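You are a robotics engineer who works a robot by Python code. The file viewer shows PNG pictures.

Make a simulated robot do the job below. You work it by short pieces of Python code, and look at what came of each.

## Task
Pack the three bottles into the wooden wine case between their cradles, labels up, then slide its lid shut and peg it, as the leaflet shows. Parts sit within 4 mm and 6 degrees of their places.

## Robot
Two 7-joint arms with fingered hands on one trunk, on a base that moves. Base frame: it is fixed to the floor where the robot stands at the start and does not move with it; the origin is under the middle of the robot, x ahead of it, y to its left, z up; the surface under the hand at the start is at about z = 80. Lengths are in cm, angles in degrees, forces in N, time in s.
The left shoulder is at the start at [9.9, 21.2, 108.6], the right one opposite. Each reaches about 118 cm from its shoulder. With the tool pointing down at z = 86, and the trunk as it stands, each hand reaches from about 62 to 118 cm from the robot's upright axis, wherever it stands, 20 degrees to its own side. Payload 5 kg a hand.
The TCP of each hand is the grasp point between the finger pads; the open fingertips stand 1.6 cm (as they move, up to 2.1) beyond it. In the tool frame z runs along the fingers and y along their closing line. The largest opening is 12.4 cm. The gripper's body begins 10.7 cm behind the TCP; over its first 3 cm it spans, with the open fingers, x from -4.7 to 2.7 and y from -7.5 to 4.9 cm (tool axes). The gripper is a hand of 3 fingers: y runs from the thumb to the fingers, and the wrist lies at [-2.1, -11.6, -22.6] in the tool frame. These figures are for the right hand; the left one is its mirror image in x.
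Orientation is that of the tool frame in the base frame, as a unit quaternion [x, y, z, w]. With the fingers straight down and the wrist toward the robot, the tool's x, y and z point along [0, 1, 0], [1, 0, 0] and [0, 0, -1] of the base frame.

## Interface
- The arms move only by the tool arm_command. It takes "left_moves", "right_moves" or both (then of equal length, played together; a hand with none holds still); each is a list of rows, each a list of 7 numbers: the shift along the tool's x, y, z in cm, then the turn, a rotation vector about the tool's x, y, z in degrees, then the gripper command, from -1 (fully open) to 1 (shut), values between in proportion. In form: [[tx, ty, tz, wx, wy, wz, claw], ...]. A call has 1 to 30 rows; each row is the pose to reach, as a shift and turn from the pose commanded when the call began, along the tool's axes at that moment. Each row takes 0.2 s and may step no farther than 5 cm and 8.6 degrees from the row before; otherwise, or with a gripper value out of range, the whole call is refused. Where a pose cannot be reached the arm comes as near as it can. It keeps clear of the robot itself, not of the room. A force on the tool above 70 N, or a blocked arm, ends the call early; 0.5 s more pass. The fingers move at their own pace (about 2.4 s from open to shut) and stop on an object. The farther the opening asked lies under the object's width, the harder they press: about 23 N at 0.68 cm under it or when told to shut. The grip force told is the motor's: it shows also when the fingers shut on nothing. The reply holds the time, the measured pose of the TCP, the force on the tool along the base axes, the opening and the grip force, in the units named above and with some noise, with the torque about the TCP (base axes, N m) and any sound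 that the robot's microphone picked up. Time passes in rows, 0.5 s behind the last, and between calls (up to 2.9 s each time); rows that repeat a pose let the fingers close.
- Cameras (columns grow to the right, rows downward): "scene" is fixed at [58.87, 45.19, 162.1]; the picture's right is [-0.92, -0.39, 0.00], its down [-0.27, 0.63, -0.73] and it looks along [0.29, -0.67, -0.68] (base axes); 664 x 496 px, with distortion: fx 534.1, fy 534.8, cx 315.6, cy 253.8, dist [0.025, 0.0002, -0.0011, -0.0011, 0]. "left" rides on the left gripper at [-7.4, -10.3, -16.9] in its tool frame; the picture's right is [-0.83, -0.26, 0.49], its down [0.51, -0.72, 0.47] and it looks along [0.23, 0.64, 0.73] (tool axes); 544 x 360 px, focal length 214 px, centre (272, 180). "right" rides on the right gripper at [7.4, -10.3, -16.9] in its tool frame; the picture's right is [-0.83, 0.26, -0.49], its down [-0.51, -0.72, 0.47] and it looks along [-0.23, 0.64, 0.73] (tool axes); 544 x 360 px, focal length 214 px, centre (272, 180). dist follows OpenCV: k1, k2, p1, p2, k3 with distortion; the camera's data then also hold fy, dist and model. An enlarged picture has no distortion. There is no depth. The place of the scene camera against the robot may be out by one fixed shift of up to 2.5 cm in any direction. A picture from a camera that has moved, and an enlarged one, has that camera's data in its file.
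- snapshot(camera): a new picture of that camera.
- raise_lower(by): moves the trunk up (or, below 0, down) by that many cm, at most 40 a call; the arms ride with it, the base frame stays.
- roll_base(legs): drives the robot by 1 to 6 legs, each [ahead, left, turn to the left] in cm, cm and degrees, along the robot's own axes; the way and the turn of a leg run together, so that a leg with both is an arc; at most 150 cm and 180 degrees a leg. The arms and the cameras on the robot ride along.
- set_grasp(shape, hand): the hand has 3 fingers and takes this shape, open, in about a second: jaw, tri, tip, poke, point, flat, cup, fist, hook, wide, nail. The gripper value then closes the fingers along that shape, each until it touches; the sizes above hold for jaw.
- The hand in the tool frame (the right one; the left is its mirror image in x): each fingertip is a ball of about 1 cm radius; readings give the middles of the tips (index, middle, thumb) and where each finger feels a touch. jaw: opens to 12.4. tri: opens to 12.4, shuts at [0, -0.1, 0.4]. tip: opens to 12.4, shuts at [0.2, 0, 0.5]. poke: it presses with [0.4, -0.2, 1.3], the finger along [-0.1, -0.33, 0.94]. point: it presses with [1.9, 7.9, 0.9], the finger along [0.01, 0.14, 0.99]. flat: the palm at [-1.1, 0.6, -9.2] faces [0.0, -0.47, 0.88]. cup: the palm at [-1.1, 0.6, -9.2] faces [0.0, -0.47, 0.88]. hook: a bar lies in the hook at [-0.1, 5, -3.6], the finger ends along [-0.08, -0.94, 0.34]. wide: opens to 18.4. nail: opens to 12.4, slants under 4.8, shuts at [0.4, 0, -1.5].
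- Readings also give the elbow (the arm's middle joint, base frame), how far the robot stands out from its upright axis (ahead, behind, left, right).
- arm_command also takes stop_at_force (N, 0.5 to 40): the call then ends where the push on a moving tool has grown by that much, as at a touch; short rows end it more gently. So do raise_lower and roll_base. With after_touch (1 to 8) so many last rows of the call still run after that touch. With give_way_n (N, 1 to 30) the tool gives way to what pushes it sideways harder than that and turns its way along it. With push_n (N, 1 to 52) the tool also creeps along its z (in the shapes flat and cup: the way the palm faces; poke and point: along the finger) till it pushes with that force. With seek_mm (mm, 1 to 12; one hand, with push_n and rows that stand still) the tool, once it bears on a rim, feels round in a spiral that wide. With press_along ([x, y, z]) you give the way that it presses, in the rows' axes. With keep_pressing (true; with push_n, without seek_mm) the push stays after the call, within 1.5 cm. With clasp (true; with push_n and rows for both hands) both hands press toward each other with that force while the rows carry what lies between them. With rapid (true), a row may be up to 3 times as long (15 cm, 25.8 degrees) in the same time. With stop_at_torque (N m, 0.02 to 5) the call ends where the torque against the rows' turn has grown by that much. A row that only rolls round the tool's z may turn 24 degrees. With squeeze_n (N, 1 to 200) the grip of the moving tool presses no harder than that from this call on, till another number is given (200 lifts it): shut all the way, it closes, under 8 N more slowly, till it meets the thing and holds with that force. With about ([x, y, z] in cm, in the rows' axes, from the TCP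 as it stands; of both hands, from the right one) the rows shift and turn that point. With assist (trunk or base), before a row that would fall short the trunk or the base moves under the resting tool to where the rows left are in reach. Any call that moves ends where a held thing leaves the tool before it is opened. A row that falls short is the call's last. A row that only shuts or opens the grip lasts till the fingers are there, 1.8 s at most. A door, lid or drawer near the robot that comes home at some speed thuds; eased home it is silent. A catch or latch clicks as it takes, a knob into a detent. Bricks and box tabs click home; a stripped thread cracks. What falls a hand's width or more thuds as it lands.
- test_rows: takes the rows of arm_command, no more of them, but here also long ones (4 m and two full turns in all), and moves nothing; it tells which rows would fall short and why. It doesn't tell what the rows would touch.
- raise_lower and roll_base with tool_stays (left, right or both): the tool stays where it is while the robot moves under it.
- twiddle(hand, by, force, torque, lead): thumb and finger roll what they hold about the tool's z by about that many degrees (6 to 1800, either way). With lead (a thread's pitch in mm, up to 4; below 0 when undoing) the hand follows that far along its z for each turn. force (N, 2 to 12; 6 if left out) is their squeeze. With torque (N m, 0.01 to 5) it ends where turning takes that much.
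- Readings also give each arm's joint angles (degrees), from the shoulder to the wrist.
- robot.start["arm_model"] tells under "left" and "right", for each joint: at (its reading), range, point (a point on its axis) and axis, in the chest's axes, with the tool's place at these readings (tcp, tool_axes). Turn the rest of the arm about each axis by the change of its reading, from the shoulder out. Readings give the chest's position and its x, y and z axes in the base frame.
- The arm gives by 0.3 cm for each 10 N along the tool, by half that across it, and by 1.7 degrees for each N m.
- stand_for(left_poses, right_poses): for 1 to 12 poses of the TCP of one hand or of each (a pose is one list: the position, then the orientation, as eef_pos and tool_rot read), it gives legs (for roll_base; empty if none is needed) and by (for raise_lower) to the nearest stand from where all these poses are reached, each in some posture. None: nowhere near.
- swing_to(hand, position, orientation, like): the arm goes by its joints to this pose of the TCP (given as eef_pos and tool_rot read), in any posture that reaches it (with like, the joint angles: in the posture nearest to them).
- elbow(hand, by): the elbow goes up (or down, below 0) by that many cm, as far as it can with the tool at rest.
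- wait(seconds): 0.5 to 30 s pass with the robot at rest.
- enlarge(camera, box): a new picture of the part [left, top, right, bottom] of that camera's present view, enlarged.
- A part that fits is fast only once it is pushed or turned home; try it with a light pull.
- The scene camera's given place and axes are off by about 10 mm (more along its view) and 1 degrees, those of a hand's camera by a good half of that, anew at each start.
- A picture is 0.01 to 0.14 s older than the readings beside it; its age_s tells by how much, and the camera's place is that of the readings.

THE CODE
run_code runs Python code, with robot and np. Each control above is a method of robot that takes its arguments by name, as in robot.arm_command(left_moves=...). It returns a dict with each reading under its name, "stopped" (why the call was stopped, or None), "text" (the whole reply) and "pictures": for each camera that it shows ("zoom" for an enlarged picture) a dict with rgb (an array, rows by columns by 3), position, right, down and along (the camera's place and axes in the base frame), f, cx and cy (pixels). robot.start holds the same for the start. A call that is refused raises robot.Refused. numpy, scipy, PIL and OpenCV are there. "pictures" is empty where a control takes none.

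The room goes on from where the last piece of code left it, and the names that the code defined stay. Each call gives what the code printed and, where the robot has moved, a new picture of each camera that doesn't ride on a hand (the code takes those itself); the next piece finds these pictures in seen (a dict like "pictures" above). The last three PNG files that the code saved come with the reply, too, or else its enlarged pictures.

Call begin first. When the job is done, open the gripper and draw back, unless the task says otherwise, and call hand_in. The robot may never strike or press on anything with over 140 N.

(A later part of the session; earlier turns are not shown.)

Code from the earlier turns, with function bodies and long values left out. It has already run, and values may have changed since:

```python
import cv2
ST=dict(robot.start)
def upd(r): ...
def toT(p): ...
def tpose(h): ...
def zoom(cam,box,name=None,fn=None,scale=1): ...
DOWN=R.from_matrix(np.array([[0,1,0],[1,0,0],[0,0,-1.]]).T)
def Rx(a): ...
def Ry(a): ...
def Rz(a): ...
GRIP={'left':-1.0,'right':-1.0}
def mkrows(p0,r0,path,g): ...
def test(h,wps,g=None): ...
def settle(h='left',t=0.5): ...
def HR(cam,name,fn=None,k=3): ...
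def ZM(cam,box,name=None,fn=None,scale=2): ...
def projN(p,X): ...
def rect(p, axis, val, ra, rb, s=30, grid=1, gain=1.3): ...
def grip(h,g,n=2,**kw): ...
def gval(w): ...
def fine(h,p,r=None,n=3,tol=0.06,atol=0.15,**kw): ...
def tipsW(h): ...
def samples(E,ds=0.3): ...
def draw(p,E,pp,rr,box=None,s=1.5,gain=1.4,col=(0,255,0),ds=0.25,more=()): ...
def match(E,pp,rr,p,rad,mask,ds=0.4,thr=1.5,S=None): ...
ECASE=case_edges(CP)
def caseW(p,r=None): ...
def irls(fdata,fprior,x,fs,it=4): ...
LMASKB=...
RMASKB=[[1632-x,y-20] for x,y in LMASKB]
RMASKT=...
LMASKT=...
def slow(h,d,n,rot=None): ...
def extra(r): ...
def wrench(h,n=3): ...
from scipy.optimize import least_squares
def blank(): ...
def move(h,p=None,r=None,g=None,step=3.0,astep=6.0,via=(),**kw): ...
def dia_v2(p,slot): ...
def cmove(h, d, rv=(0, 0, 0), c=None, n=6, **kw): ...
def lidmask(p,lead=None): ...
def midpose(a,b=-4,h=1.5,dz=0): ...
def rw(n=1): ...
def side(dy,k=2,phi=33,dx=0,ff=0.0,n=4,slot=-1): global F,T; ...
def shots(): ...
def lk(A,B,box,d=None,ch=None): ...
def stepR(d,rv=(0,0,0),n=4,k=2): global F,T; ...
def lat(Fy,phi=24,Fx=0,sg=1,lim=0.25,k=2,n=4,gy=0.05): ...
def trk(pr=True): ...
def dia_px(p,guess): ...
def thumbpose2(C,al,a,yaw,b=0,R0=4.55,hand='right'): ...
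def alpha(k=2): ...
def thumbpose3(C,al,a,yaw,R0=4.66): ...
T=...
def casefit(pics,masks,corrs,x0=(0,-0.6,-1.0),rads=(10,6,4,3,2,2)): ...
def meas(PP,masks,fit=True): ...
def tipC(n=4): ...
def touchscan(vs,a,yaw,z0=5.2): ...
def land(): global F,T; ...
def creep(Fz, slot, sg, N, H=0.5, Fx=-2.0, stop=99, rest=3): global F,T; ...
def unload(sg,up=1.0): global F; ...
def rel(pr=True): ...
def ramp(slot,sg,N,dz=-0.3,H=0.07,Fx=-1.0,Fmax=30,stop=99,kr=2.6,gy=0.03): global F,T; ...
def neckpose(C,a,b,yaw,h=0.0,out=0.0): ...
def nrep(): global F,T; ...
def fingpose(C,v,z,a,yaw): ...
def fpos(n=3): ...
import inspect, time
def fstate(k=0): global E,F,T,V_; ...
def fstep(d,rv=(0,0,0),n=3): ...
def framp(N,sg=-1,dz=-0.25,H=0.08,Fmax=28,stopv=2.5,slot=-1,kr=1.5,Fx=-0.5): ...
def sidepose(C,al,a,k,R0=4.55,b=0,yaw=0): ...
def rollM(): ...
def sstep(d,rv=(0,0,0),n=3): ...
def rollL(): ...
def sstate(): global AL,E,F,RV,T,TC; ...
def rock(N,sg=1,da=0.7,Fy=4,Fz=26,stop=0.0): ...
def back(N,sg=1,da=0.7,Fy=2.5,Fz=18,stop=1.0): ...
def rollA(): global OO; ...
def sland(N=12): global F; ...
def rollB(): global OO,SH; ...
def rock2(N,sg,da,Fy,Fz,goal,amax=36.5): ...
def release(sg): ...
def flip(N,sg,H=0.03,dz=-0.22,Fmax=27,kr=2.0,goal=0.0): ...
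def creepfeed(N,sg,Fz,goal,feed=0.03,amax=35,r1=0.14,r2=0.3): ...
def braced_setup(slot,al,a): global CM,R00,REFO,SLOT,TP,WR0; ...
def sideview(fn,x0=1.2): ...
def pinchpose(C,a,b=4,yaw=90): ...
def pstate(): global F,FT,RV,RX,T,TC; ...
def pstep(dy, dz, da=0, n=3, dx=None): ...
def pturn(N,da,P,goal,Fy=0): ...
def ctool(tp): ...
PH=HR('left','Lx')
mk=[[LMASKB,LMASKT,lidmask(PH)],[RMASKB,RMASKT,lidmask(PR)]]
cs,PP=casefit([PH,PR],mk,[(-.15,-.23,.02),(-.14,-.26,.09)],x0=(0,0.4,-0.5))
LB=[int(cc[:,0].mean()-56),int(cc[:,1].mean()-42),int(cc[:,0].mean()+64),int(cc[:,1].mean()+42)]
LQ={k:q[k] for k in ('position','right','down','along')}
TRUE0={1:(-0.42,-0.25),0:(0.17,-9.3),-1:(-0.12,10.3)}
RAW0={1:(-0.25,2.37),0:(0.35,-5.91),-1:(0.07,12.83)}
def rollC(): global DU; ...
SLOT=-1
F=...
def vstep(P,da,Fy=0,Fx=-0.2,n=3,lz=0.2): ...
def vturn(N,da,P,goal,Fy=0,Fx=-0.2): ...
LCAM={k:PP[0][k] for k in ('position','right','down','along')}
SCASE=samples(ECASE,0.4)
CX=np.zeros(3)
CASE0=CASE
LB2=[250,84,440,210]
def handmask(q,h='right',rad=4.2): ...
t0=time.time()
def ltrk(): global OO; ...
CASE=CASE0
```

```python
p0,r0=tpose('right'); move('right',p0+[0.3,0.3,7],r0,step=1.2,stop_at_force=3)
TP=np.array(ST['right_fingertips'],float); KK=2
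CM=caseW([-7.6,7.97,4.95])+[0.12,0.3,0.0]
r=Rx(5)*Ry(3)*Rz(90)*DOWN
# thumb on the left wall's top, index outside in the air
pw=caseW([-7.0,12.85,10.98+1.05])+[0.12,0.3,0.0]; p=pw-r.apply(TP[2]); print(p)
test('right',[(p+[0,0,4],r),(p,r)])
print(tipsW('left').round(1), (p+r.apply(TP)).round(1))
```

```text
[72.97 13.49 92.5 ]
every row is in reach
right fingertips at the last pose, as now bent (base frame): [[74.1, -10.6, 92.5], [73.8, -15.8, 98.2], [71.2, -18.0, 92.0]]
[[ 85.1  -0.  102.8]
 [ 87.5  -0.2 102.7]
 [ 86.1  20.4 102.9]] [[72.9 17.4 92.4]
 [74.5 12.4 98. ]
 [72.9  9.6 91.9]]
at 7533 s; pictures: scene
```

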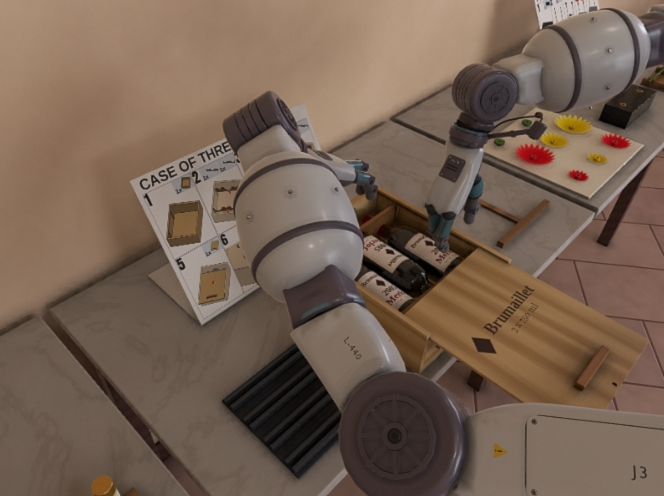

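```python
r=Rx(-4)*Rz(90)*DOWN; pw=caseW([-7.5,-12.85,10.98+0.95])+[0.12,0.15,0.0]; p=pw-r.apply(TP[0])
move('right',p+[0,0,3.5],r,step=1.5,astep=5,stop_at_force=3); move('right',p+[0,0,0.6],r,step=0.8,stop_at_force=2); WR0=wrench('right',2); ltrk(); print()
for i in range(8):
    slow('right',[0,0,-0.15],2); F=toT(ST['right_force'])-WR0[0]
    if F[2]>2.5: break
for i in range(3): upd(robot.wait(seconds=3)); ltrk(); print(ST['time_s'],(toT(ST['right_force'])-WR0[0]).round(1),ST['right_touch'])
cmove('right',[0,0,3],n=5); ltrk(); blank()
```

```text
[case 0.03 -0.1|L u-0.43 -8.1 R u-0.15 -3.3] 
[case 0.05 0.6|L u-0.42 -8.5 R u-0.14 -3.7] 7547.1 [ 0.5 -0.9  4.2] [[0.33, 4.26, 1.57], None, None]
[case 0.06 0.9|L u-0.42 -8.6 R u-0.14 -3.7] 7550.1 [-0.7 -1.1  4.9] [[0.43, 4.31, 1.72], None, None]
[case 0.06 0.8|L u-0.42 -8.6 R u-0.14 -3.7] 7553.1 [-1.3 -0.7  4.3] [[0.3, 4.29, 1.68], None, None]
[case 0.04 0.3|L u-0.43 -8.4 R u-0.15 -3.4]
at 7555 s; pictures: scene, z.png
```

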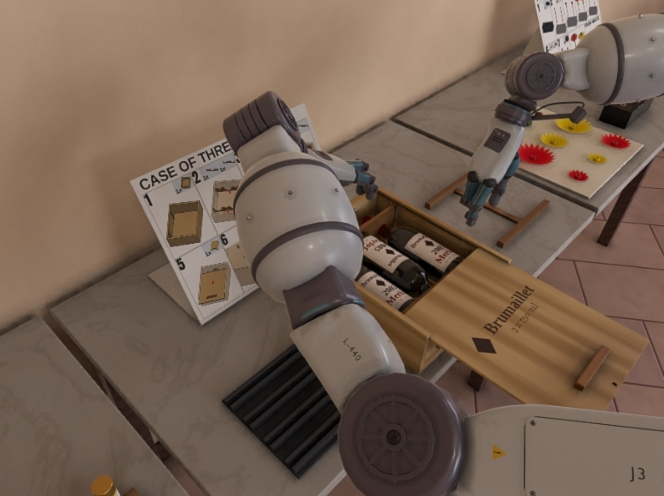

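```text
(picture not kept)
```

```python
move('right',[73,-10,98],Rz(90)*DOWN,step=2,stop_at_force=4)
grip('right',gval(5.0),5); upd(robot.wait(seconds=1.0)); TP=np.mean([upd(robot.wait(seconds=0.5)) and np.array(ST['right_fingertips'],float) for j in range(2)],0); print(TP.round(2),ST['right_opening'])
def ctool(tp):
    f=lambda x:[np.hypot(x[0]-tp[0,1],x[1]-tp[0,2])-4.5,np.hypot(x[0]-tp[2,1],x[1]-tp[2,2])-4.55]
    x=least_squares(f,[0,3]).x; return np.array([0.0,x[0],x[1]])
def atrk(pr=True):
    q=ZM('left',LB); q.update(LQ); o={}
    for s in (1,0,-1):
        d=dia_v2(q,s)
        if d is not None and abs(d[2]-2.2)<0.17: o[s]=np.array(d[:2])-RAW0[s]+TRUE0[s]
    if pr: print('[%s]'%' | '.join('%s u%.2f %.1f'%('RML'[s+1],*o[s]) for s in o),end=' ')
    return o
def rollD():
    global OO
    OO=atrk(); return OO[SLOT][1] if SLOT in OO else np.nan
ROLL=rollD
def hover(slot,a,u=-8.55,off=(0.12,0.3,0.0),b=3):
    global CM,SLOT,WR0
    SLOT=slot; CM=caseW([u,7.97*slot,4.95])+off
    p,r=pinchpose(CM,a,b=b); print([(p+r.apply(t)-CM).round(2) for t in TP[[0,2]]])
    if tpose('right')[0][2]>91:
        move('right',p+[0.5,-0.2*slot,8.5],r,step=1.5,astep=6,stop_at_force=3); move('right',p+[0.1,-0.1*slot,2.2],r,step=0.8,stop_at_force=2)
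    fine('right',p+[0,0,1.0],r); WR0=wrench('right',2)
    for i in range(8):
        cmove('right',[0,0,-0.15],n=1); F=toT(ST['right_force'])-WR0[0]
        if ST['right_touch'] or np.linalg.norm(F)>2.5: break
    tc=ST['right_touch'] or []; p_,r_=tpose('right'); W=tipsW('right')[[0,2]]-CM
    cmove('right',[0,0,0.25],n=1)
    print(i,[None if t is None else (p_+r_.apply(t)-CM).round(2) for t in tc],'tips',W.round(2).tolist(),np.hypot(W[:,1],W[:,2]).round(2)); pstate()
hover(1,23); blank()
```

```text
right opening 4.95 grip 0.0 tips [[0.0, 3.38, 0.51], [-1.31, -0.4, -5.69], [-0.03, -3.68, 0.35]] 
[[ 0.    3.38  0.51]
 [-1.31 -0.4  -5.69]
 [-0.03 -3.68  0.35]] 4.95
[array([0.14, 2.21, 3.92]), array([ 0.18, -4.35,  1.31])]
1 [None, None, array([ 0.46, -3.26,  1.56])] tips [[0.42, 2.17, 4.5], [0.41, -4.4, 1.91]] [5.   4.79]
[L u-0.40 -8.2 | M u0.20 -9.4 | R u-0.12 -3.9] 7578 Ft [-0.  -0.2 -0.3] T 3 rx 22.8 op 7.06 g0  ROLL -8.21
at 7578 s; pictures: scene, z.png
```

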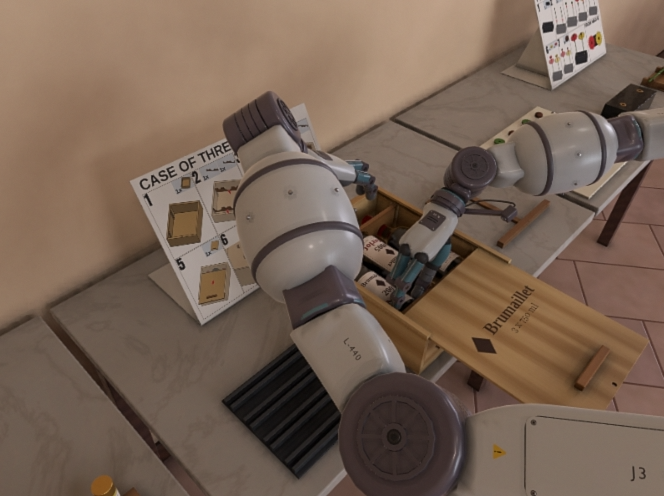

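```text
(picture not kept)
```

```python
def stroke(gap,rot,du=0.0,dy=0.0,load=1.1,nturn=5,hold=1,pre=0.28,dy0=0.0):
    p0,r0=tpose('right'); c=CM+[0,0,gap]; D=gap+load; K=[]
    for f,g in ((0.35,0.03),(0.7,0.13),(1,pre)): K.append((g*rot,[du*g*0.6,dy0+dy*g,-D*f]))
    for i in range(1,nturn+1):
        g=pre+(1-pre)*i/nturn; K.append((g*rot,[du*g,dy0+dy*g,-D]))
    K+=[K[-1]]*hold
    for f in (0.6,0.2,-0.3,-0.7): K.append((rot*0.97,[du*0.9,dy0+dy*0.9,-D*f]))
    rows=mkrows(p0,r0,[(c+Rx(a).apply(p0-c)+np.array(d),Rx(a)*r0) for a,d in K],GRIP['right'])
    r=upd(robot.arm_command(right_moves=rows)); extra(r); print(r['stopped'],ST['right_touch'],ST['right_opening'])
    upd(robot.wait(seconds=1.0)); atrk(); print()
stroke(0.7,-8.5,du=0.55,dy=0.18,dy0=-0.05); upd(robot.wait(seconds=4.0)); atrk(); blank()
```

```text
None None 4.93
[L u-0.34 -6.4 | M u0.19 -9.1 | R u-0.13 -4.2] 
[L u-0.34 -6.4 | M u0.20 -9.3 | R u-0.13 -4.4]
at 7586 s; pictures: scene, z.png
```

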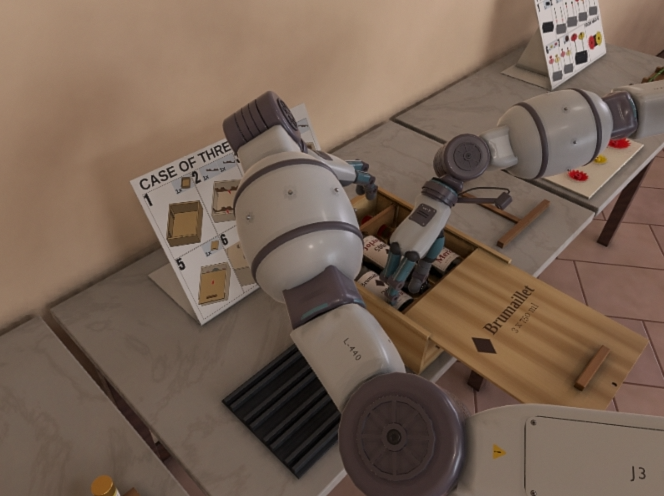

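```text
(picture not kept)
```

```python
def ready(slot,a,u=-8.55,off=(0.12,0.27,0.08),b=3,gap=0.5):
    global CM,SLOT
    SLOT=slot; CM=caseW([u,7.97*slot,4.95])+off; p,r=pinchpose(CM,a,b=b)
    if tpose('right')[0][2]>92:
        move('right',p+[0.5,-0.2*slot,8.5],r,step=1.5,astep=6,stop_at_force=3); move('right',p+[0.1,-0.1*slot,2.2],r,step=0.8,stop_at_force=2)
    else: move('right',p+[0,-0.05*slot,gap+0.8],r,step=0.6,astep=4,stop_at_force=3)
    fine('right',p+[0,0,gap],r,n=2)
    if ST['right_touch']: print('touching',ST['right_touch'])
ready(1,26,gap=0.6); stroke(0.6,-10.5,du=0.8,dy=0.2,load=1.55,nturn=6); blank()
```

```text
touching [None, None, [0.01, -2.88, 1.08]]
None None 5.0
[L u-0.19 -3.8 | M u0.22 -8.9 | R u-0.12 -5.2]
at 7593 s; pictures: scene, z.png
```

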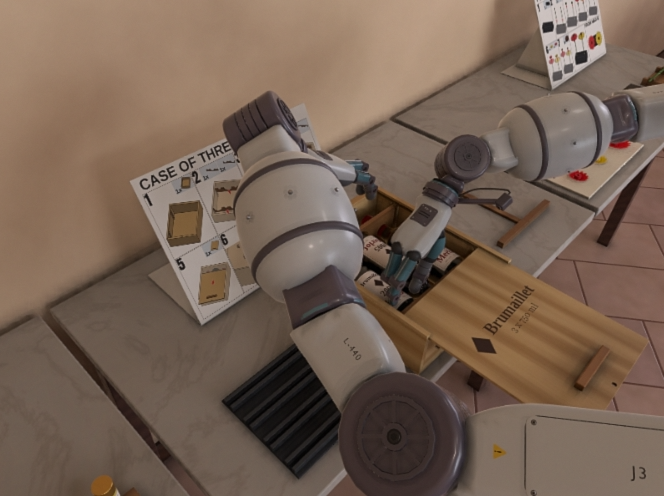

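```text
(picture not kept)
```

```python
ready(1,25,gap=0.7); stroke(0.7,-9,du=0.8,dy=0.2,load=1.45,nturn=5); upd(robot.wait(seconds=3.0)); atrk(); blank()
```

```text
None None 4.98
[L u-0.06 3.0 | M u0.24 -9.2 | R u-0.11 -6.9] 
[L u-0.06 2.9 | M u0.25 -9.4 | R u-0.10 -7.2]
at 7603 s; pictures: scene, z.png
```

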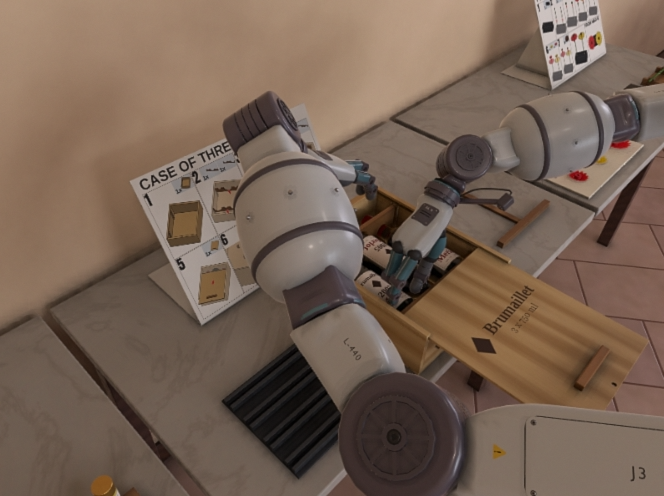

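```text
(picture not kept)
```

```python
p0,r0=tpose('right'); move('right',p0+[0.2,-0.3,7],r0,step=1.2,stop_at_force=3)
ready(-1,-14.5,u=-8.65,off=(0.12,0.25,0.08),gap=0.7); atrk(); print(); stroke(0.7,-9.5,du=0.3,dy=0.15,load=1.45,nturn=5); blank()
```

```text
[L u-0.06 2.9 | M u0.25 -9.4 | R u-0.11 -7.3] 
None None 4.54
[L u-0.06 3.3 | M u0.24 -8.9]
at 7621 s; pictures: scene, z.png
```

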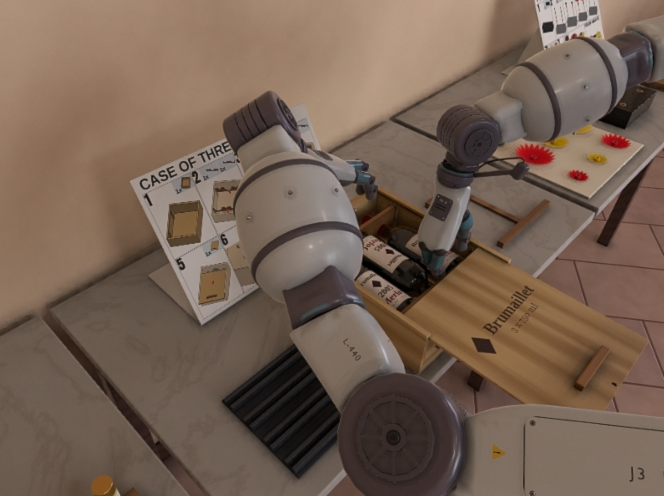

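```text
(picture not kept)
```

```python
upd(robot.wait(seconds=1.0)); q=ZM('left',LB); q.update(LQ); print([dia_v2(q,s) for s in (1,0,-1)],ST['right_opening'],ST['right_touch']); atrk()
```

```text
[array([0.11, 5.78, 2.27]), array([ 0.43, -5.77,  2.15]), array([ 0.11, -4.54,  2.05])] 4.69 None
[L u-0.06 3.2 | M u0.25 -9.2 | R u-0.08 -7.1]
at 7622 s; pictures: scene, 12506_zoom.png, 12507_zoom.png
```

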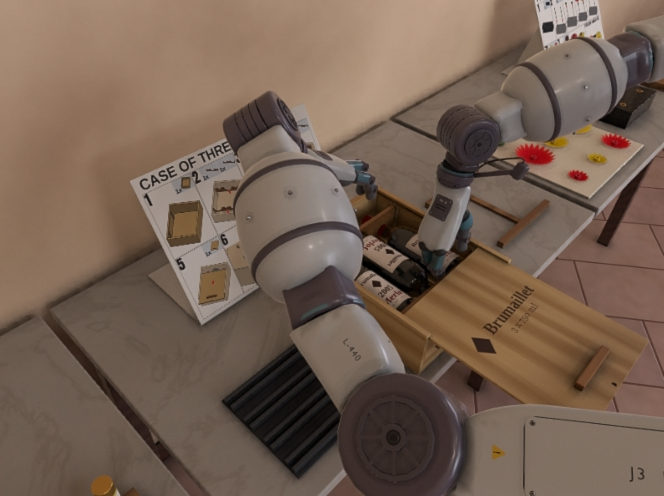

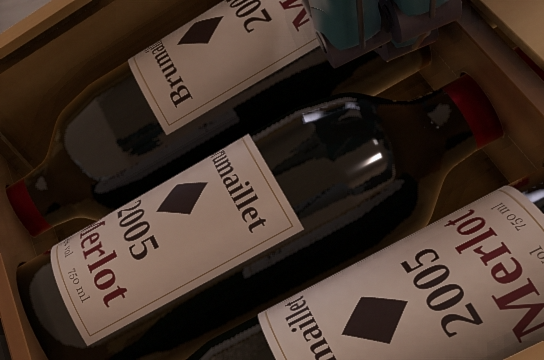

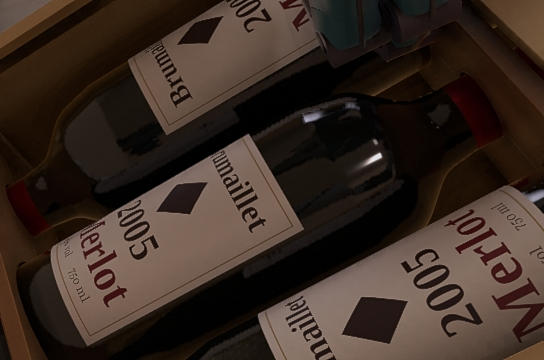

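```python
def atrk(pr=True):
    q=ZM('left',LB); q.update(LQ); o={}
    for s in (1,0,-1):
        d=dia_v2(q,s)
        if d is not None and abs(d[2]-2.17)<0.25: o[s]=np.array(d[:2])-RAW0[s]+TRUE0[s]
    if pr: print('[%s]'%' | '.join('%s u%.2f %.1f'%('RML'[s+1],*o[s]) for s in o),end=' ')
    return o
def stroke2(gap,rot,du=0.0,dy=0.0,load=1.5,nturn=5,hold=1,pre=0.12,extra_tilt=0.0):
    p0,r0=tpose('right'); c=CM+[0,0,gap]; a0=np.degrees(np.arcsin(r0.apply([0,0,1])[1])); K=[]
    L=lambda g,f:np.array([du*g,dy*g,-gap])+Rx(a0+g*rot+extra_tilt).apply([0,0,-load*f])
    K+=[(0,L(0,0)),(0.3*pre*rot,L(0.3*pre,0.5)),(pre*rot,L(pre,1))]
    for i in range(1,nturn+1):
        g=pre+(1-pre)*i/nturn; K.append((g*rot,L(g,1)))
    K+=[K[-1]]*hold
    K+=[(rot*0.97,L(0.95,0.5)),(rot*0.94,L(0.9,0)),(rot*0.94,L(0.9,-0.5)),(rot*0.94,L(0.9,-0.6)+[0,0,1.0])]
    rows=mkrows(p0,r0,[(c+Rx(a).apply(p0-c)+np.array(d),Rx(a)*r0) for a,d in K],GRIP['right'])
    r=upd(robot.arm_command(right_moves=rows)); extra(r); print(r['stopped'],ST['right_touch'],ST['right_opening'])
    upd(robot.wait(seconds=1.5)); atrk(); print()
def setopen(w):
    global TP
    grip('right',gval(w+1.0),2); grip('right',gval(w),5); upd(robot.wait(seconds=1.0)); TP=np.mean([upd(robot.wait(seconds=0.5)) and np.array(ST['right_fingertips'],float) for j in range(2)],0)
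cmove('right',[0,0,1.0],n=3); setopen(5.3)
ready(-1,-15.5,u=-8.65,off=(0.12,0.25,0.08),gap=0.7); print((tipsW('right')-CM).round(2)[[0,2]]); stroke2(0.7,-10,du=0.3,dy=0.1,load=1.6,nturn=6); blank()
```

```text
right opening 6.2 grip 0.1 tips [[0.1, 4.1, 0.5], [-1.17, -0.42, -5.67], [-0.06, -4.23, 0.3]] 
right opening 5.33 grip 0.0 tips [[-0.02, 3.59, 0.46], [-1.32, -0.38, -5.59], [-0.05, -3.73, 0.42]] 
[[ 0.35  4.24  2.17]
 [ 0.4  -2.81  4.12]]
None None 4.83
[L u-0.06 3.4 | M u0.25 -9.2 | R u-0.07 -7.1]
at 7635 s; pictures: scene, z.png
```

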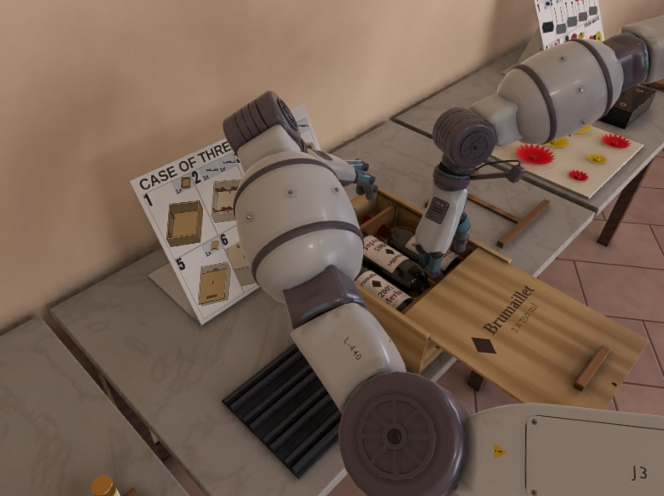

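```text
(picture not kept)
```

```python
cmove('right',[0,0,0.8],n=3); setopen(5.2)
ready(-1,-17,u=-8.65,off=(0.12,0.25,0.08),gap=0.6); WR0=wrench('right',2); pstate()
for i in range(6):
    pstep(np.clip(FT[1]*0.05,-.15,.15),-0.25)
    if FT[2]>9: break
print((tipsW('right')-CM).round(2)[[0,2]]); z=zoom('left',[260,84,400,180],fn='a.png',scale=1.6); blank()
```

```text
right opening 5.97 grip 0.0 tips [[-0.03, 3.99, 0.52], [-1.25, -0.45, -5.76], [0.07, -4.06, 0.41]] 
right opening 5.15 grip 0.0 tips [[0.06, 3.54, 0.44], [-1.18, -0.36, -5.62], [-0.01, -3.59, 0.3]] 
[L u-0.06 3.2 | M u0.26 -9.5 | R u-0.07 -7.4] 7645 Ft [0.5 0.2 0. ] T -6 rx -17.1 op 7.13 g0  ROLL -7.45
[L u-0.06 3.6 | M u0.26 -9.3 | R u-0.07 -7.5] 7647 Ft [0.1 0.1 0.2] T -4 rx -17.1 op 7.13 g0  ROLL -7.50
[L u-0.04 3.9 | M u0.27 -9.5 | R u-0.06 -7.6] 7649 Ft [-0.3  0.5  1.6] T 2 rx -16.9 op 7.26 g0  i(70 r3.77 -0.7,0.6) ROLL -7.57
[L u-0.04 4.0 | M u0.27 -9.9 | R u-0.05 -8.3] 7651 Ft [-0.3  1.2  3. ] T 3 rx -17.0 op 7.31 g0  i(70 r3.56 -0.7,0.5) ROLL -8.29
[L u-0.03 4.6 | M u0.28 -9.8 | R u-0.03 -8.0] 7654 Ft [0.  0.7 5.3] T -2 rx -17.0 op 7.24 g0  i(71 r3.61 -0.7,0.3) t(-38 r3.62 0.6,0.7) ROLL -8.02
[L u-0.00 4.8 | M u0.32 -9.5 | R u-0.00 -7.7] 7657 Ft [-0.6 -0.   8.1] T -2 rx -16.8 op 7.51 g0  i(72 r3.67 -0.7,0.4) t(-39 r3.68 0.7,0.5) ROLL -7.70
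[L u0.02 4.6 | M u0.33 -9.7 | R u0.01 -8.0] 7658 Ft [ 0.1 -1.2 12.2] T -13 rx -17.0 op 7.38 g0  i(72 r3.69 -0.7,0.3) t(-39 r3.72 0.6,0.5) ROLL -8.05
[[ 0.32  4.27  1.2 ]
 [ 0.38 -2.74  3.5 ]]
at 7658 s; pictures: scene, a.png, z.png
```

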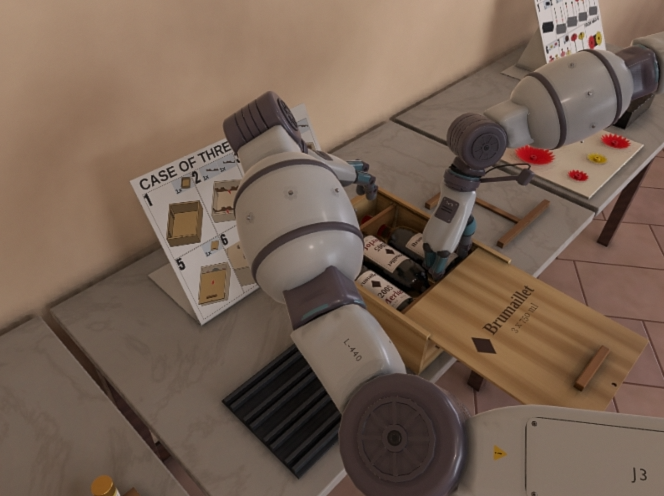

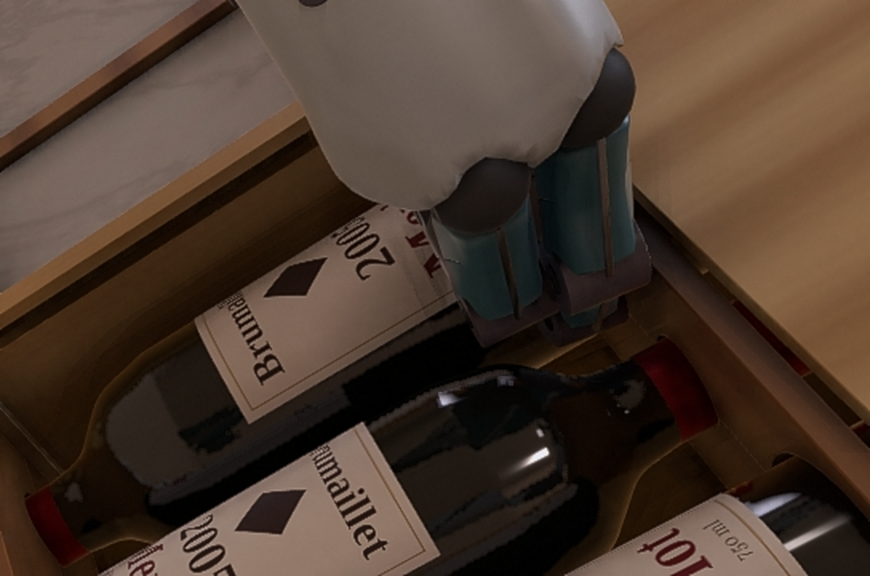

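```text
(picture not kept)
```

```python
for i in range(8):
    pstep(np.clip(FT[1]*0.04,-.12,.12),np.clip((FT[2]-18)*0.045,-.2,.12),-1.3,n=2)
    if RV>0.8 or abs(T)>75 or RX<-26: break
blank()
```

```text
[L u0.04 4.7 | M u0.35 -9.4 | R u0.04 -7.4] 7660 Ft [-0.1 -1.1 14.8] T 3 rx -18.0 op 7.39 g0  i(76 r3.61 -0.6,0.4) t(-38 r3.66 0.7,0.3) ROLL -7.40
[L u0.05 4.7 | M u0.36 -9.3 | R u0.05 -7.0] 7661 Ft [-0.2 -1.7 16.6] T 23 rx -19.1 op 7.42 g0  i(76 r3.55 -0.7,0.4) t(-40 r3.67 0.6,0.6) ROLL -7.00
[L u0.04 4.6 | M u0.34 -9.4 | R u0.03 -5.6] 7663 Ft [ 0.7 -0.2 17.1] T 26 rx -20.2 op 7.42 g0  i(78 r3.70 -0.6,0.3) t(-38 r3.66 0.7,0.5) ROLL -5.59
[L u0.03 4.5 | M u0.33 -9.5 | R u0.02 -5.2] 7665 Ft [ 1.   0.2 15.7] T 32 rx -21.5 op 7.51 g5  i(82 r3.70 -0.5,0.4) t(-35 r3.62 0.7,0.5) ROLL -5.19
[L u0.05 4.1 | M u0.35 -9.8 | R u0.04 -4.8] 7666 Ft [ 0.2  1.4 18.2] T 37 rx -22.5 op 7.51 g5  i(81 r3.66 -0.6,0.4) t(-34 r3.68 0.7,0.6) ROLL -4.82
[L u0.05 4.5 | M u0.36 -9.3 | R u0.06 -3.0] 7668 Ft [-1.2 -0.3 18. ] T 39 rx -23.9 op 7.51 g5  i(82 r3.68 -0.7,0.4) t(-31 r3.59 0.8,0.5) ROLL -3.00
[L u0.06 4.4 | M u0.36 -9.5 | R u0.05 -3.0] 7669 Ft [ 0.5 -1.8 19. ] T 50 rx -25.2 op 7.40 g5  i(85 r3.72 -0.4,0.5) t(-32 r3.55 0.7,0.5) ROLL -2.97
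[L u0.06 4.5 | M u0.37 -9.3 | R u0.06 -2.1] 7670 Ft [-0.4 -1.2 18.9] T 69 rx -25.9 op 7.38 g5  i(86 r3.64 -0.5,0.4) t(-29 r3.52 0.9,0.4) ROLL -2.12
at 7670 s; pictures: scene, z.png
```

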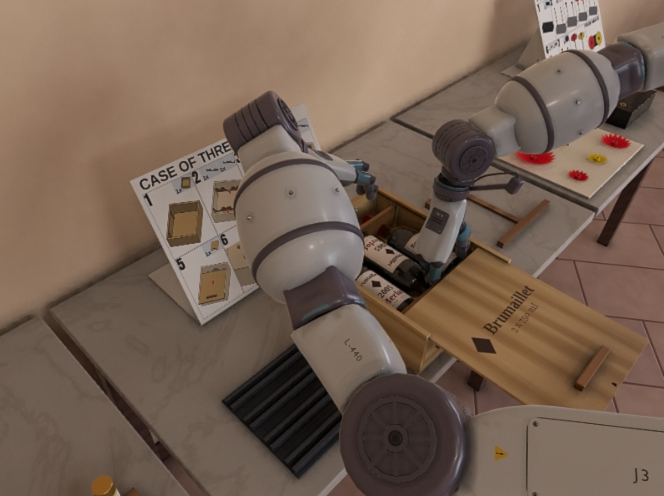

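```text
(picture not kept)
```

```python
for i in range(3):
    pstep(np.clip(FT[1]*0.04,-.12,.12),np.clip((FT[2]-19)*0.045,-.15,.12),-1.1,n=2)
    if RV>0.8 or abs(T)>95 or FT[1]<-4.5: break
blank()
```

```text
[L u0.07 4.3 | M u0.37 -9.7 | R u0.06 -3.4] 7672 Ft [ 1.  -2.9 20.7] T 82 rx -26.9 op 7.28 g3  i(83 r3.74 -0.4,0.2) t(-29 r3.63 0.7,0.5) ROLL -3.39
[L u0.06 4.8 | M u0.36 -9.3 | R u0.06 -2.0] 7673 Ft [-0.9 -1.9 18.4] T 69 rx -28.1 op 7.28 g5  i(85 r3.50 -0.5,0.4) t(-29 r3.71 0.8,0.5) ROLL -1.96
[L u0.06 5.0 | M u0.38 -9.1 | R u0.07 -1.8] 7675 Ft [-1.  -3.2 18.7] T 91 rx -28.6 op 7.28 g4  i(84 r3.54 -0.5,0.4) t(-28 r3.76 0.7,0.5) ROLL -1.81
at 7675 s; pictures: scene, z.png
```

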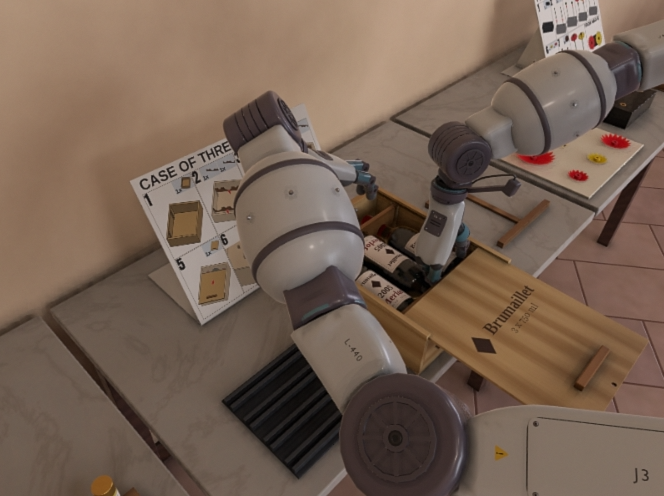

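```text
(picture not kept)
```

```python
cmove('right',Rx(RX).apply([0,-0.1,1.1]),(1.2,0,0),c=CM,n=4); cmove('right',Rx(RX).apply([0,0,0.9])+[0,0,0.8],n=4); upd(robot.wait(seconds=2)); pstate()
p0,r0=tpose('right'); move('right',p0+[0.3,0.5,8],r0,step=1.2,stop_at_force=3); move('right',[86,-18,101],Rz(90)*DOWN,stop_at_force=5); settle(); atrk()
PR=HR('right','Rx'); a=rect(PR,'z',79.9+10.33,(-19,12),(60,80),s=30,gain=1.3); a.save('a.png'); blank()
```

```text
>> stopped in row 3 (right hand): the held thing left the tool; the commanded pose is now the measured one
[L u-0.09 7.4 | M u0.23 -9.0 | R u-0.08 -2.3] 7680 Ft [0.2 0.4 1.3] T -3 rx -29.3 op 7.24 g0  i(76 r3.55 -0.6,0.7) ROLL -2.27
[L u-0.09 7.8 | M u0.22 -9.0 | R u-0.08 -1.9]
at 7692 s; pictures: scene, a.png, z.png
```

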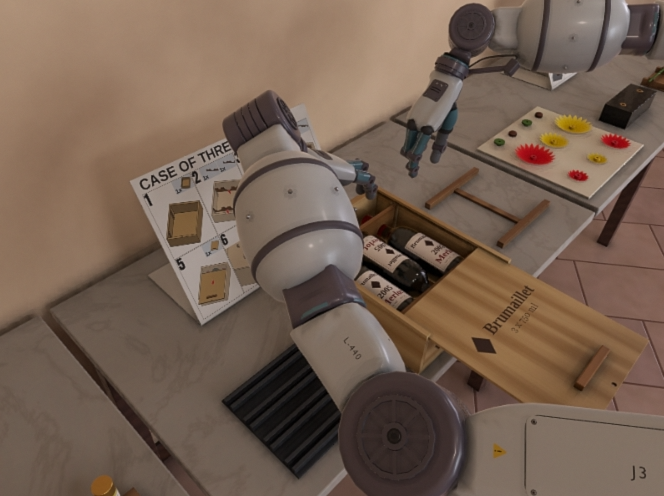

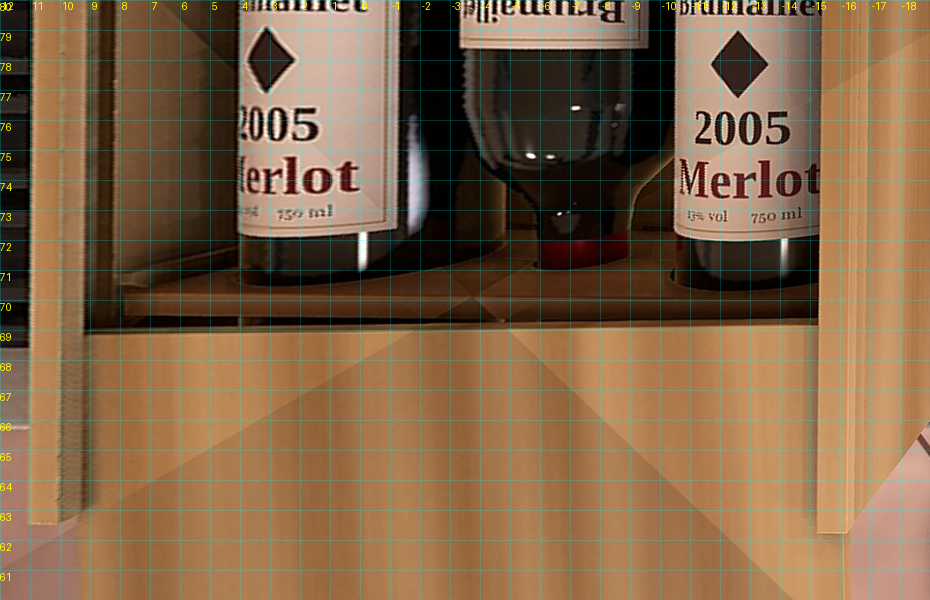

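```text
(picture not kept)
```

```python
def quickland(gap,load,rot=0.0):
    p0,r0=tpose('right'); a0=np.degrees(np.arcsin(r0.apply([0,0,1])[1])); c=CM+[0,0,gap]
    K=[(0,[0,0,-gap]),(rot/2,np.array([0,0,-gap])+Rx(a0).apply([0,0,-load/2])),(rot,np.array([0,0,-gap])+Rx(a0).apply([0,0,-load]))]; K.append(K[-1])
    r=upd(robot.arm_command(right_moves=mkrows(p0,r0,[(c+Rx(a).apply(p0-c)+np.array(d),Rx(a)*r0) for a,d in K],GRIP['right']))); extra(r); pstate()
def quickoff(w,back=0.0,up=2.4):
    p0,r0=tpose('right'); a0=np.degrees(np.arcsin(r0.apply([0,0,1])[1])); GRIP['right']=gval(w)
    K=[(back*0.6,Rx(a0).apply([0,0,up*0.45])),(back,Rx(a0).apply([0,0,up*0.85])),(back,Rx(a0).apply([0,0,up])+[0,0,0.6]),(back,Rx(a0).apply([0,0,up])+[0,0,1.5])]
    r=upd(robot.arm_command(right_moves=mkrows(p0,r0,[(CM+Rx(a).apply(p0-CM)+np.array(d),Rx(a)*r0) for a,d in K],GRIP['right']))); extra(r)
    upd(robot.wait(seconds=1.5)); print(ST['right_touch'],end=' '); atrk(); print()
move('right',[73,-8,99],Rz(90)*DOWN,step=2,stop_at_force=4); setopen(4.7)
ready(1,12,u=-8.65,off=(0.12,0.22,0.08),gap=0.8); WR0=wrench('right',2); print((tipsW('right')-CM).round(2)[[0,2]],ST['right_touch'])
quickland(0.8,1.3,1.5)
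for i in range(9):
    pstep(np.clip(FT[1]*0.04,-.12,.12),np.clip((FT[2]-19)*0.045,-.22,.12),1.9,n=2)
    if RV<-0.8 or abs(T)>80 or RX>26.5: break
quickoff(5.6,back=-1.0); blank()
```

```text
right opening 5.63 grip 0.0 tips [[-0.04, 3.73, 0.54], [-1.24, -0.43, -5.64], [-0.02, -3.91, 0.37]] 
right opening 4.62 grip 0.0 tips [[0.02, 3.23, 0.5], [-1.33, -0.45, -5.67], [-0.02, -3.52, 0.33]] 
[[ 0.22  2.76  4.36]
 [ 0.29 -3.88  3.13]] None
[L u0.02 10.1 | M u0.33 -6.4 | R u0.03 -0.3] 7717 Ft [-0.9 -3.8 16.4] T 23 rx 13.8 op 6.94 g5  i(40 r3.64 -0.5,0.4) t(-65 r3.57 0.7,0.4) ROLL 10.06
[L u0.03 9.7 | M u0.33 -6.6 | R u0.03 -0.5] 7718 Ft [-0.1  0.6 17.6] T -5 rx 15.3 op 7.05 g5  i(38 r3.77 -0.6,0.2) t(-65 r3.63 0.7,0.4) ROLL 9.71
[L u0.03 9.7 | M u0.33 -6.2 | R u0.04 -0.4] 7720 Ft [-0.3  1.4 18.7] T -25 rx 16.9 op 7.14 g5  i(41 r3.58 -0.6,0.4) t(-70 r3.50 0.7,0.4) ROLL 9.70
[L u0.02 8.3 | M u0.32 -6.0 | R u0.02 -0.1] 7721 Ft [-0.5 -0.3 18.2] T -33 rx 18.7 op 7.14 g5  i(35 r3.47 -0.6,0.3) t(-73 r3.71 0.7,0.4) ROLL 8.34
[L u0.04 6.9 | M u0.33 -5.4 | R u0.04 0.4] 7722 Ft [-0.4 -0.7 20.6] T -39 rx 20.2 op 7.09 g5  i(38 r3.48 -0.5,0.4) t(-74 r3.44 0.8,0.4) ROLL 6.87
[L u0.01 6.2 | M u0.31 -5.6 | R u0.02 0.3] 7724 Ft [-0.3  0.2 17.2] T -45 rx 22.2 op 7.08 g5  i(33 r3.56 -0.6,0.4) t(-76 r3.66 0.6,0.5) ROLL 6.17
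[L u0.03 5.6 | M u0.32 -5.5 | R u0.03 0.3] 7725 Ft [-0.2  0.7 20.1] T -51 rx 24.1 op 7.08 g6  i(32 r3.56 -0.6,0.3) t(-78 r3.62 0.6,0.4) ROLL 5.59
[L u0.01 2.8 | M u0.29 -5.0] 7727 Ft [-0.4  1.5 16.1] T -23 rx 26.5 op 7.14 g5  i(31 r3.73 -0.7,0.1) t(-80 r3.44 0.6,0.5) ROLL 2.83
[L u0.04 2.4 | M u0.32 -4.2] 7730 Ft [ 0.2  3.9 19.4] T -42 rx 28.1 op 7.23 g4  i(31 r3.94 -0.6,0.3) t(-79 r3.32 0.7,0.5) ROLL 2.44
None [L u-0.10 -1.3 | M u0.21 -7.0]
at 7734 s; pictures: scene, z.png
```

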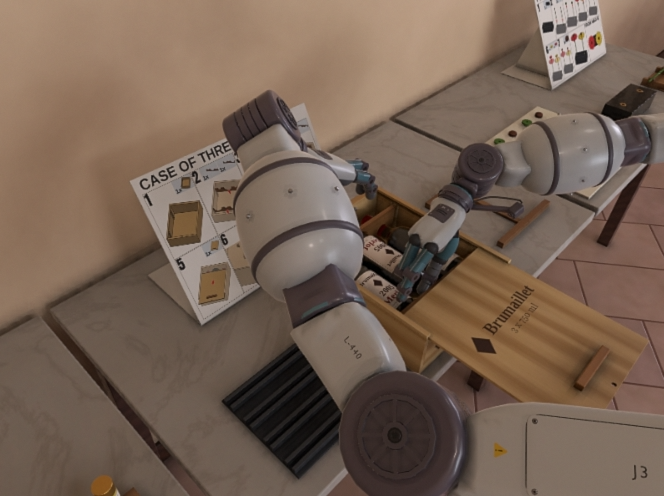

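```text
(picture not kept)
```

```python
p0,r0=tpose('right'); move('right',p0+[0.3,-1.5,7],r0,step=1.2,stop_at_force=3); move('right',[86,-18,101],Rz(90)*DOWN,stop_at_force=5); settle(); atrk(); print()
def survey(x0=(0,0,0)):
    global PH,PR,PP,CASE,mk
    PH=HR('left','Lx'); PR=HR('right','Rx'); mk=[[LMASKB,LMASKT,lidmask(PH)],[RMASKB,RMASKT,lidmask(PR)]]
    cs,PP=casefit([PH,PR],mk,[(-.15,-.23,.02),(-.14,-.26,.09)],x0=x0); CASE=cs; print(cs[0].round(2),cs[1].as_rotvec(degrees=True).round(2))
    return meas(PP,mk)
LEAD=6.4; o=survey(); blank()
```

```text
[L u-0.10 -1.5 | M u0.22 -7.4] 
[-0.01  0.09 -0.05  0.05  0.02 -0.08 -0.05  0.04  0.01 -0.05  0.15  0.07  0.    0.05  0.03] [390, 394] med 0.14
[79.7  -3.55 79.9 ] [ 0.    0.   -0.57]
  dia 1 [[-0.13, -2.53, 2.29], [-0.16, -3.82, 2.29]]
  slot  1 du -0.09 | dv body 0.01 neck -0.20 | dz body -0.08 neck 0.04 | roll -1.4 [56, 75] med 0.21
  dia 0 [[0.22, -8.27, 2.19], [0.19, -10.3, 2.29]]
  slot  0 du 0.18 | dv body 0.17 neck 0.35 | dz body -0.04 neck -0.07 | roll -13.1 [59, 79] med 0.19
  dia -1 [[-0.1, -6.79, 2.08], [-0.13, -9.11, 2.36]]
  slot -1 du -0.08 | dv body 0.41 neck 0.07 | dz body 0.04 neck 0.04 | roll -12.5 [67, 68] med 0.35
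at 7748 s; pictures: scene, z.png
```

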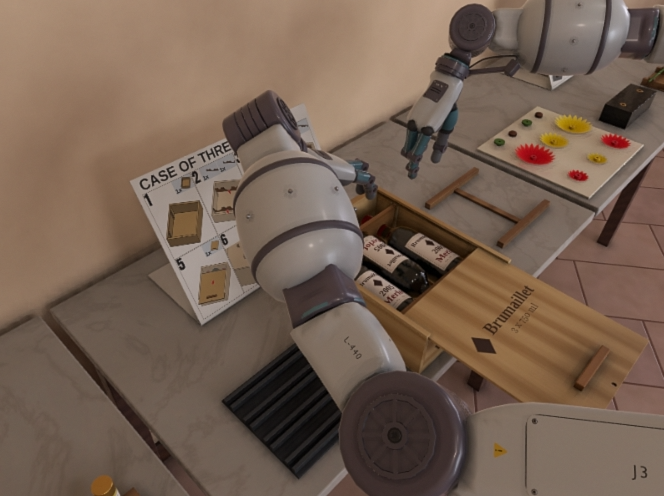

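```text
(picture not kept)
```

```python
move('left',[84,38,106],Rz(-60)*DOWN,via=[([85,22,104],Rz(-80)*DOWN)],stop_at_force=5)
grip('right',gval(7.2),5,squeeze_n=200); upd(robot.wait(seconds=1.0)); trk()
CM=caseW([8.3,0.15,4.95])+[0.12,0.14,-0.08]
move('right',*midpose(11,-9,1.2,dz=9),step=1.5,astep=6,stop_at_force=3); WR0=wrench('right',2)
move('right',*midpose(11,-9,3.5),step=0.8,stop_at_force=2); fine('right',*midpose(11,-9,3.0)); WR0=wrench('right',3)
p,r=midpose(11,-9,1.3); res=move('right',p,r,step=0.3,stop_at_force=2); F,T=rw(); trk()
z=ZM('scene',[310,180,450,300])
```

```text
right opening 7.02 grip 0.0 tips [[0.03, 4.52, 0.51], [-1.34, -0.38, -5.69], [0.0, -4.64, 0.3]] 
  L -4.5 u0.18 |M -10.8 u0.50 |R -10.0 u0.18
   F [ 0.  -0.  -0.1] T about axis 0.1 p [88.09 -3.56 86.65] rx 11.2 open 7.04 0.1 None
  L -5.1 u0.18 |M -10.6 u0.50 |R -10.2 u0.17
at 7781 s; pictures: scene, 12681_zoom.png, 12693_zoom.png, 12694_zoom.png
```

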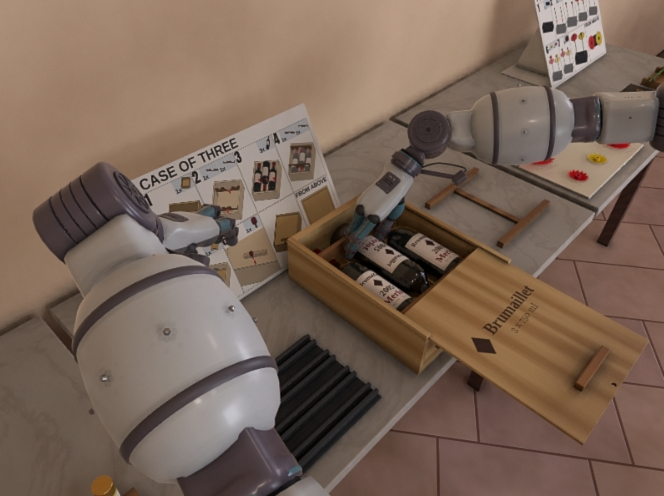

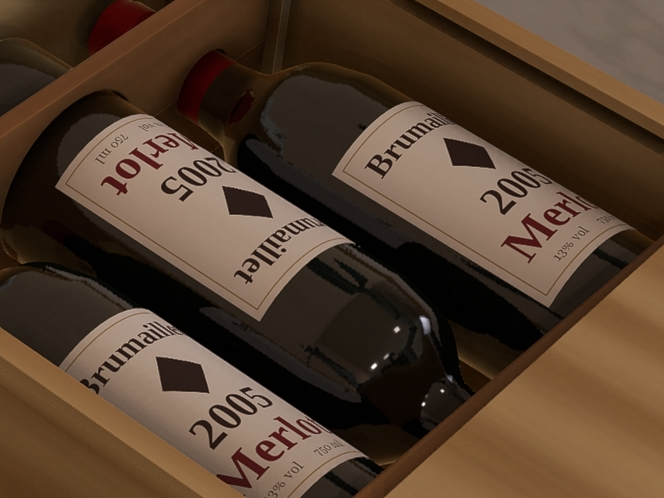

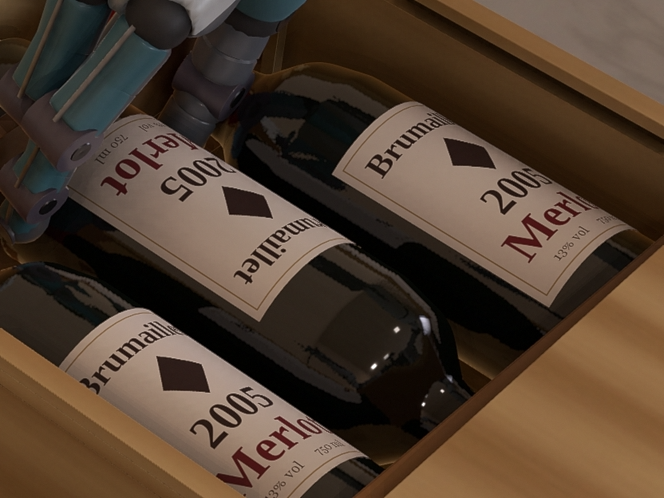

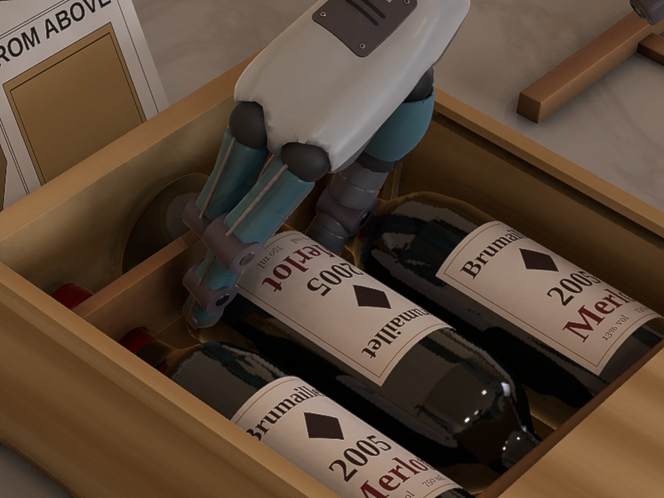

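```python
for i in range(2): upd(robot.wait(seconds=4)); trk()
grip('right',gval(6.0),3,squeeze_n=6); F,T=rw()
for i in range(1):
    cmove('right',np.clip(F*[0.04,0.05,0.03],-.2,.2),n=2); F,T=rw()
grip('right',1,4,squeeze_n=30); F,T=rw()
cmove('right',np.clip(F*[0.04,0.05,0.03],-.2,.2)+[0,0,0.22],n=3); F,T=rw(); trk(); blank()
```

```text
L -5.4 u0.18 |M -10.6 u0.50 |R -10.2 u0.17
  L -5.4 u0.18 |M -10.6 u0.50 |R -10.2 u0.17
right opening 6.34 grip 6.1 tips [[-0.07, 4.09, 0.47], [-1.33, -0.48, -6.78], [0.04, -4.43, 0.34]] 
   F [ 0.  -2.7 -0.2] T about axis 1.8 p [88.16 -3.56 86.62] rx 11.2 open 6.31 5.3 [[0.01, 3.33, 0.57], None, [-0.01, -3.62, 0.85]]
   F [ 1.5 -0.3  0. ] T about axis -2.3 p [88.16 -3.7  86.72] rx 11.2 open 6.31 5.7 [[0.0, 3.37, 0.55], None, [0.03, -3.65, 0.73]]
right opening 6.05 grip 22.6 tips [[-0.05, 4.0, 0.53], [-1.3, -0.37, -7.13], [-0.02, -4.22, 0.4]] 
   F [ 1.5 -0.8  0.9] T about axis -6.4 p [88.17 -3.71 86.75] rx 11.2 open 6.04 23.2 [[0.01, 3.49, 0.51], None, [0.06, -3.5, 0.74]]
   F [ 0.3 -0.5 -4. ] T about axis -2.2 p [88.21 -3.8  86.69] rx 11.2 open 6.03 23.1 [[0.06, 3.38, 0.65], None, [0.03, -3.55, 0.76]]
  L -5.3 u0.18 |M -10.9 u0.50 |R -10.2 u0.17
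at 7796 s; pictures: scene, z.png
```

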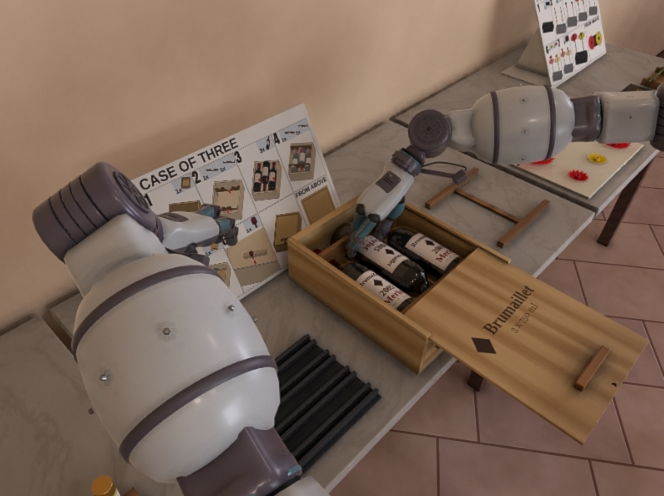

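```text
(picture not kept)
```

```python
def tmid(da,Fz=-4.5,Fx=0.0,n=3):
    global F,T,OO
    p0,r0=tpose('right'); c=p0+r0.apply([0,-0.1,0.5])-Rx(np.degrees(np.arcsin(r0.apply([0,0,1])[1]))).apply([0,0,1.4])
    cmove('right',[np.clip((F[0]-Fx)*0.03,-.08,.08),np.clip(F[1]*0.035,-.1,.1),np.clip((F[2]-Fz)*0.035,-.12,.12)],(-da,0,0),c=c,n=n)
    w=wrench('right',1); F=w[0]-WR0[0]; p,r=tpose('right'); T=(w[1]-WR0[1]+np.cross(p-CM,F))[0]
    print('%.0f'%ST['time_s'],F.round(1),'T %.0f rx %.1f'%(T,np.degrees(np.arcsin(r.apply([0,0,1])[1]))),end=''); OO=trk()
for i in range(9):
    tmid(1.3,Fx=0.4)
    if abs(T)>45 or ST['right_touch'][1] is not None or (0 in OO and OO[0][1]>-1.8) or OO.get(1,(0,-9))[1]<-6.6: break
blank()
```

```text
7797 [ 0.5  0.2 -4.7] T -1 rx 9.4  L -5.3 u0.18 |M -10.3 u0.50 |R -10.2 u0.17
7799 [ 1.   0.8 -2.2] T 3 rx 8.5  L -5.4 u0.18 |M -10.3 u0.49 |R -10.2 u0.17
7800 [ 1.1 -0.3 -4.4] T 2 rx 7.3  L -5.4 u0.17 |M -8.8 u0.48 |R -10.2 u0.17
7802 [-0.9  0.6 -2.9] T 6 rx 5.9  L -5.4 u0.18 |M -8.3 u0.50 |R -10.2 u0.17
7804 [ 0.4  1.  -1.8] T 10 rx 5.1  L -5.4 u0.18 |M -7.4 u0.49 |R -10.2 u0.17
7805 [ 0.7 -0.7 -4.5] T 7 rx 3.5  L -5.4 u0.17 |M -6.0 u0.48 |R -10.1 u0.17
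7806 [-0.8  0.  -4.6] T 9 rx 2.2  L -5.5 u0.18 |M -5.1 u0.49 |R -10.2 u0.17
7808 [ 0.4 -0.7 -3. ] T 6 rx 1.0  L -5.4 u0.18 |M -4.1 u0.49 |R -10.1 u0.17
7809 [ 0.3 -0.3 -4.4] T 3 rx -0.4  L -5.5 u0.18 |M -2.7 u0.47 |R -10.1 u0.17
at 7809 s; pictures: scene, z.png
```

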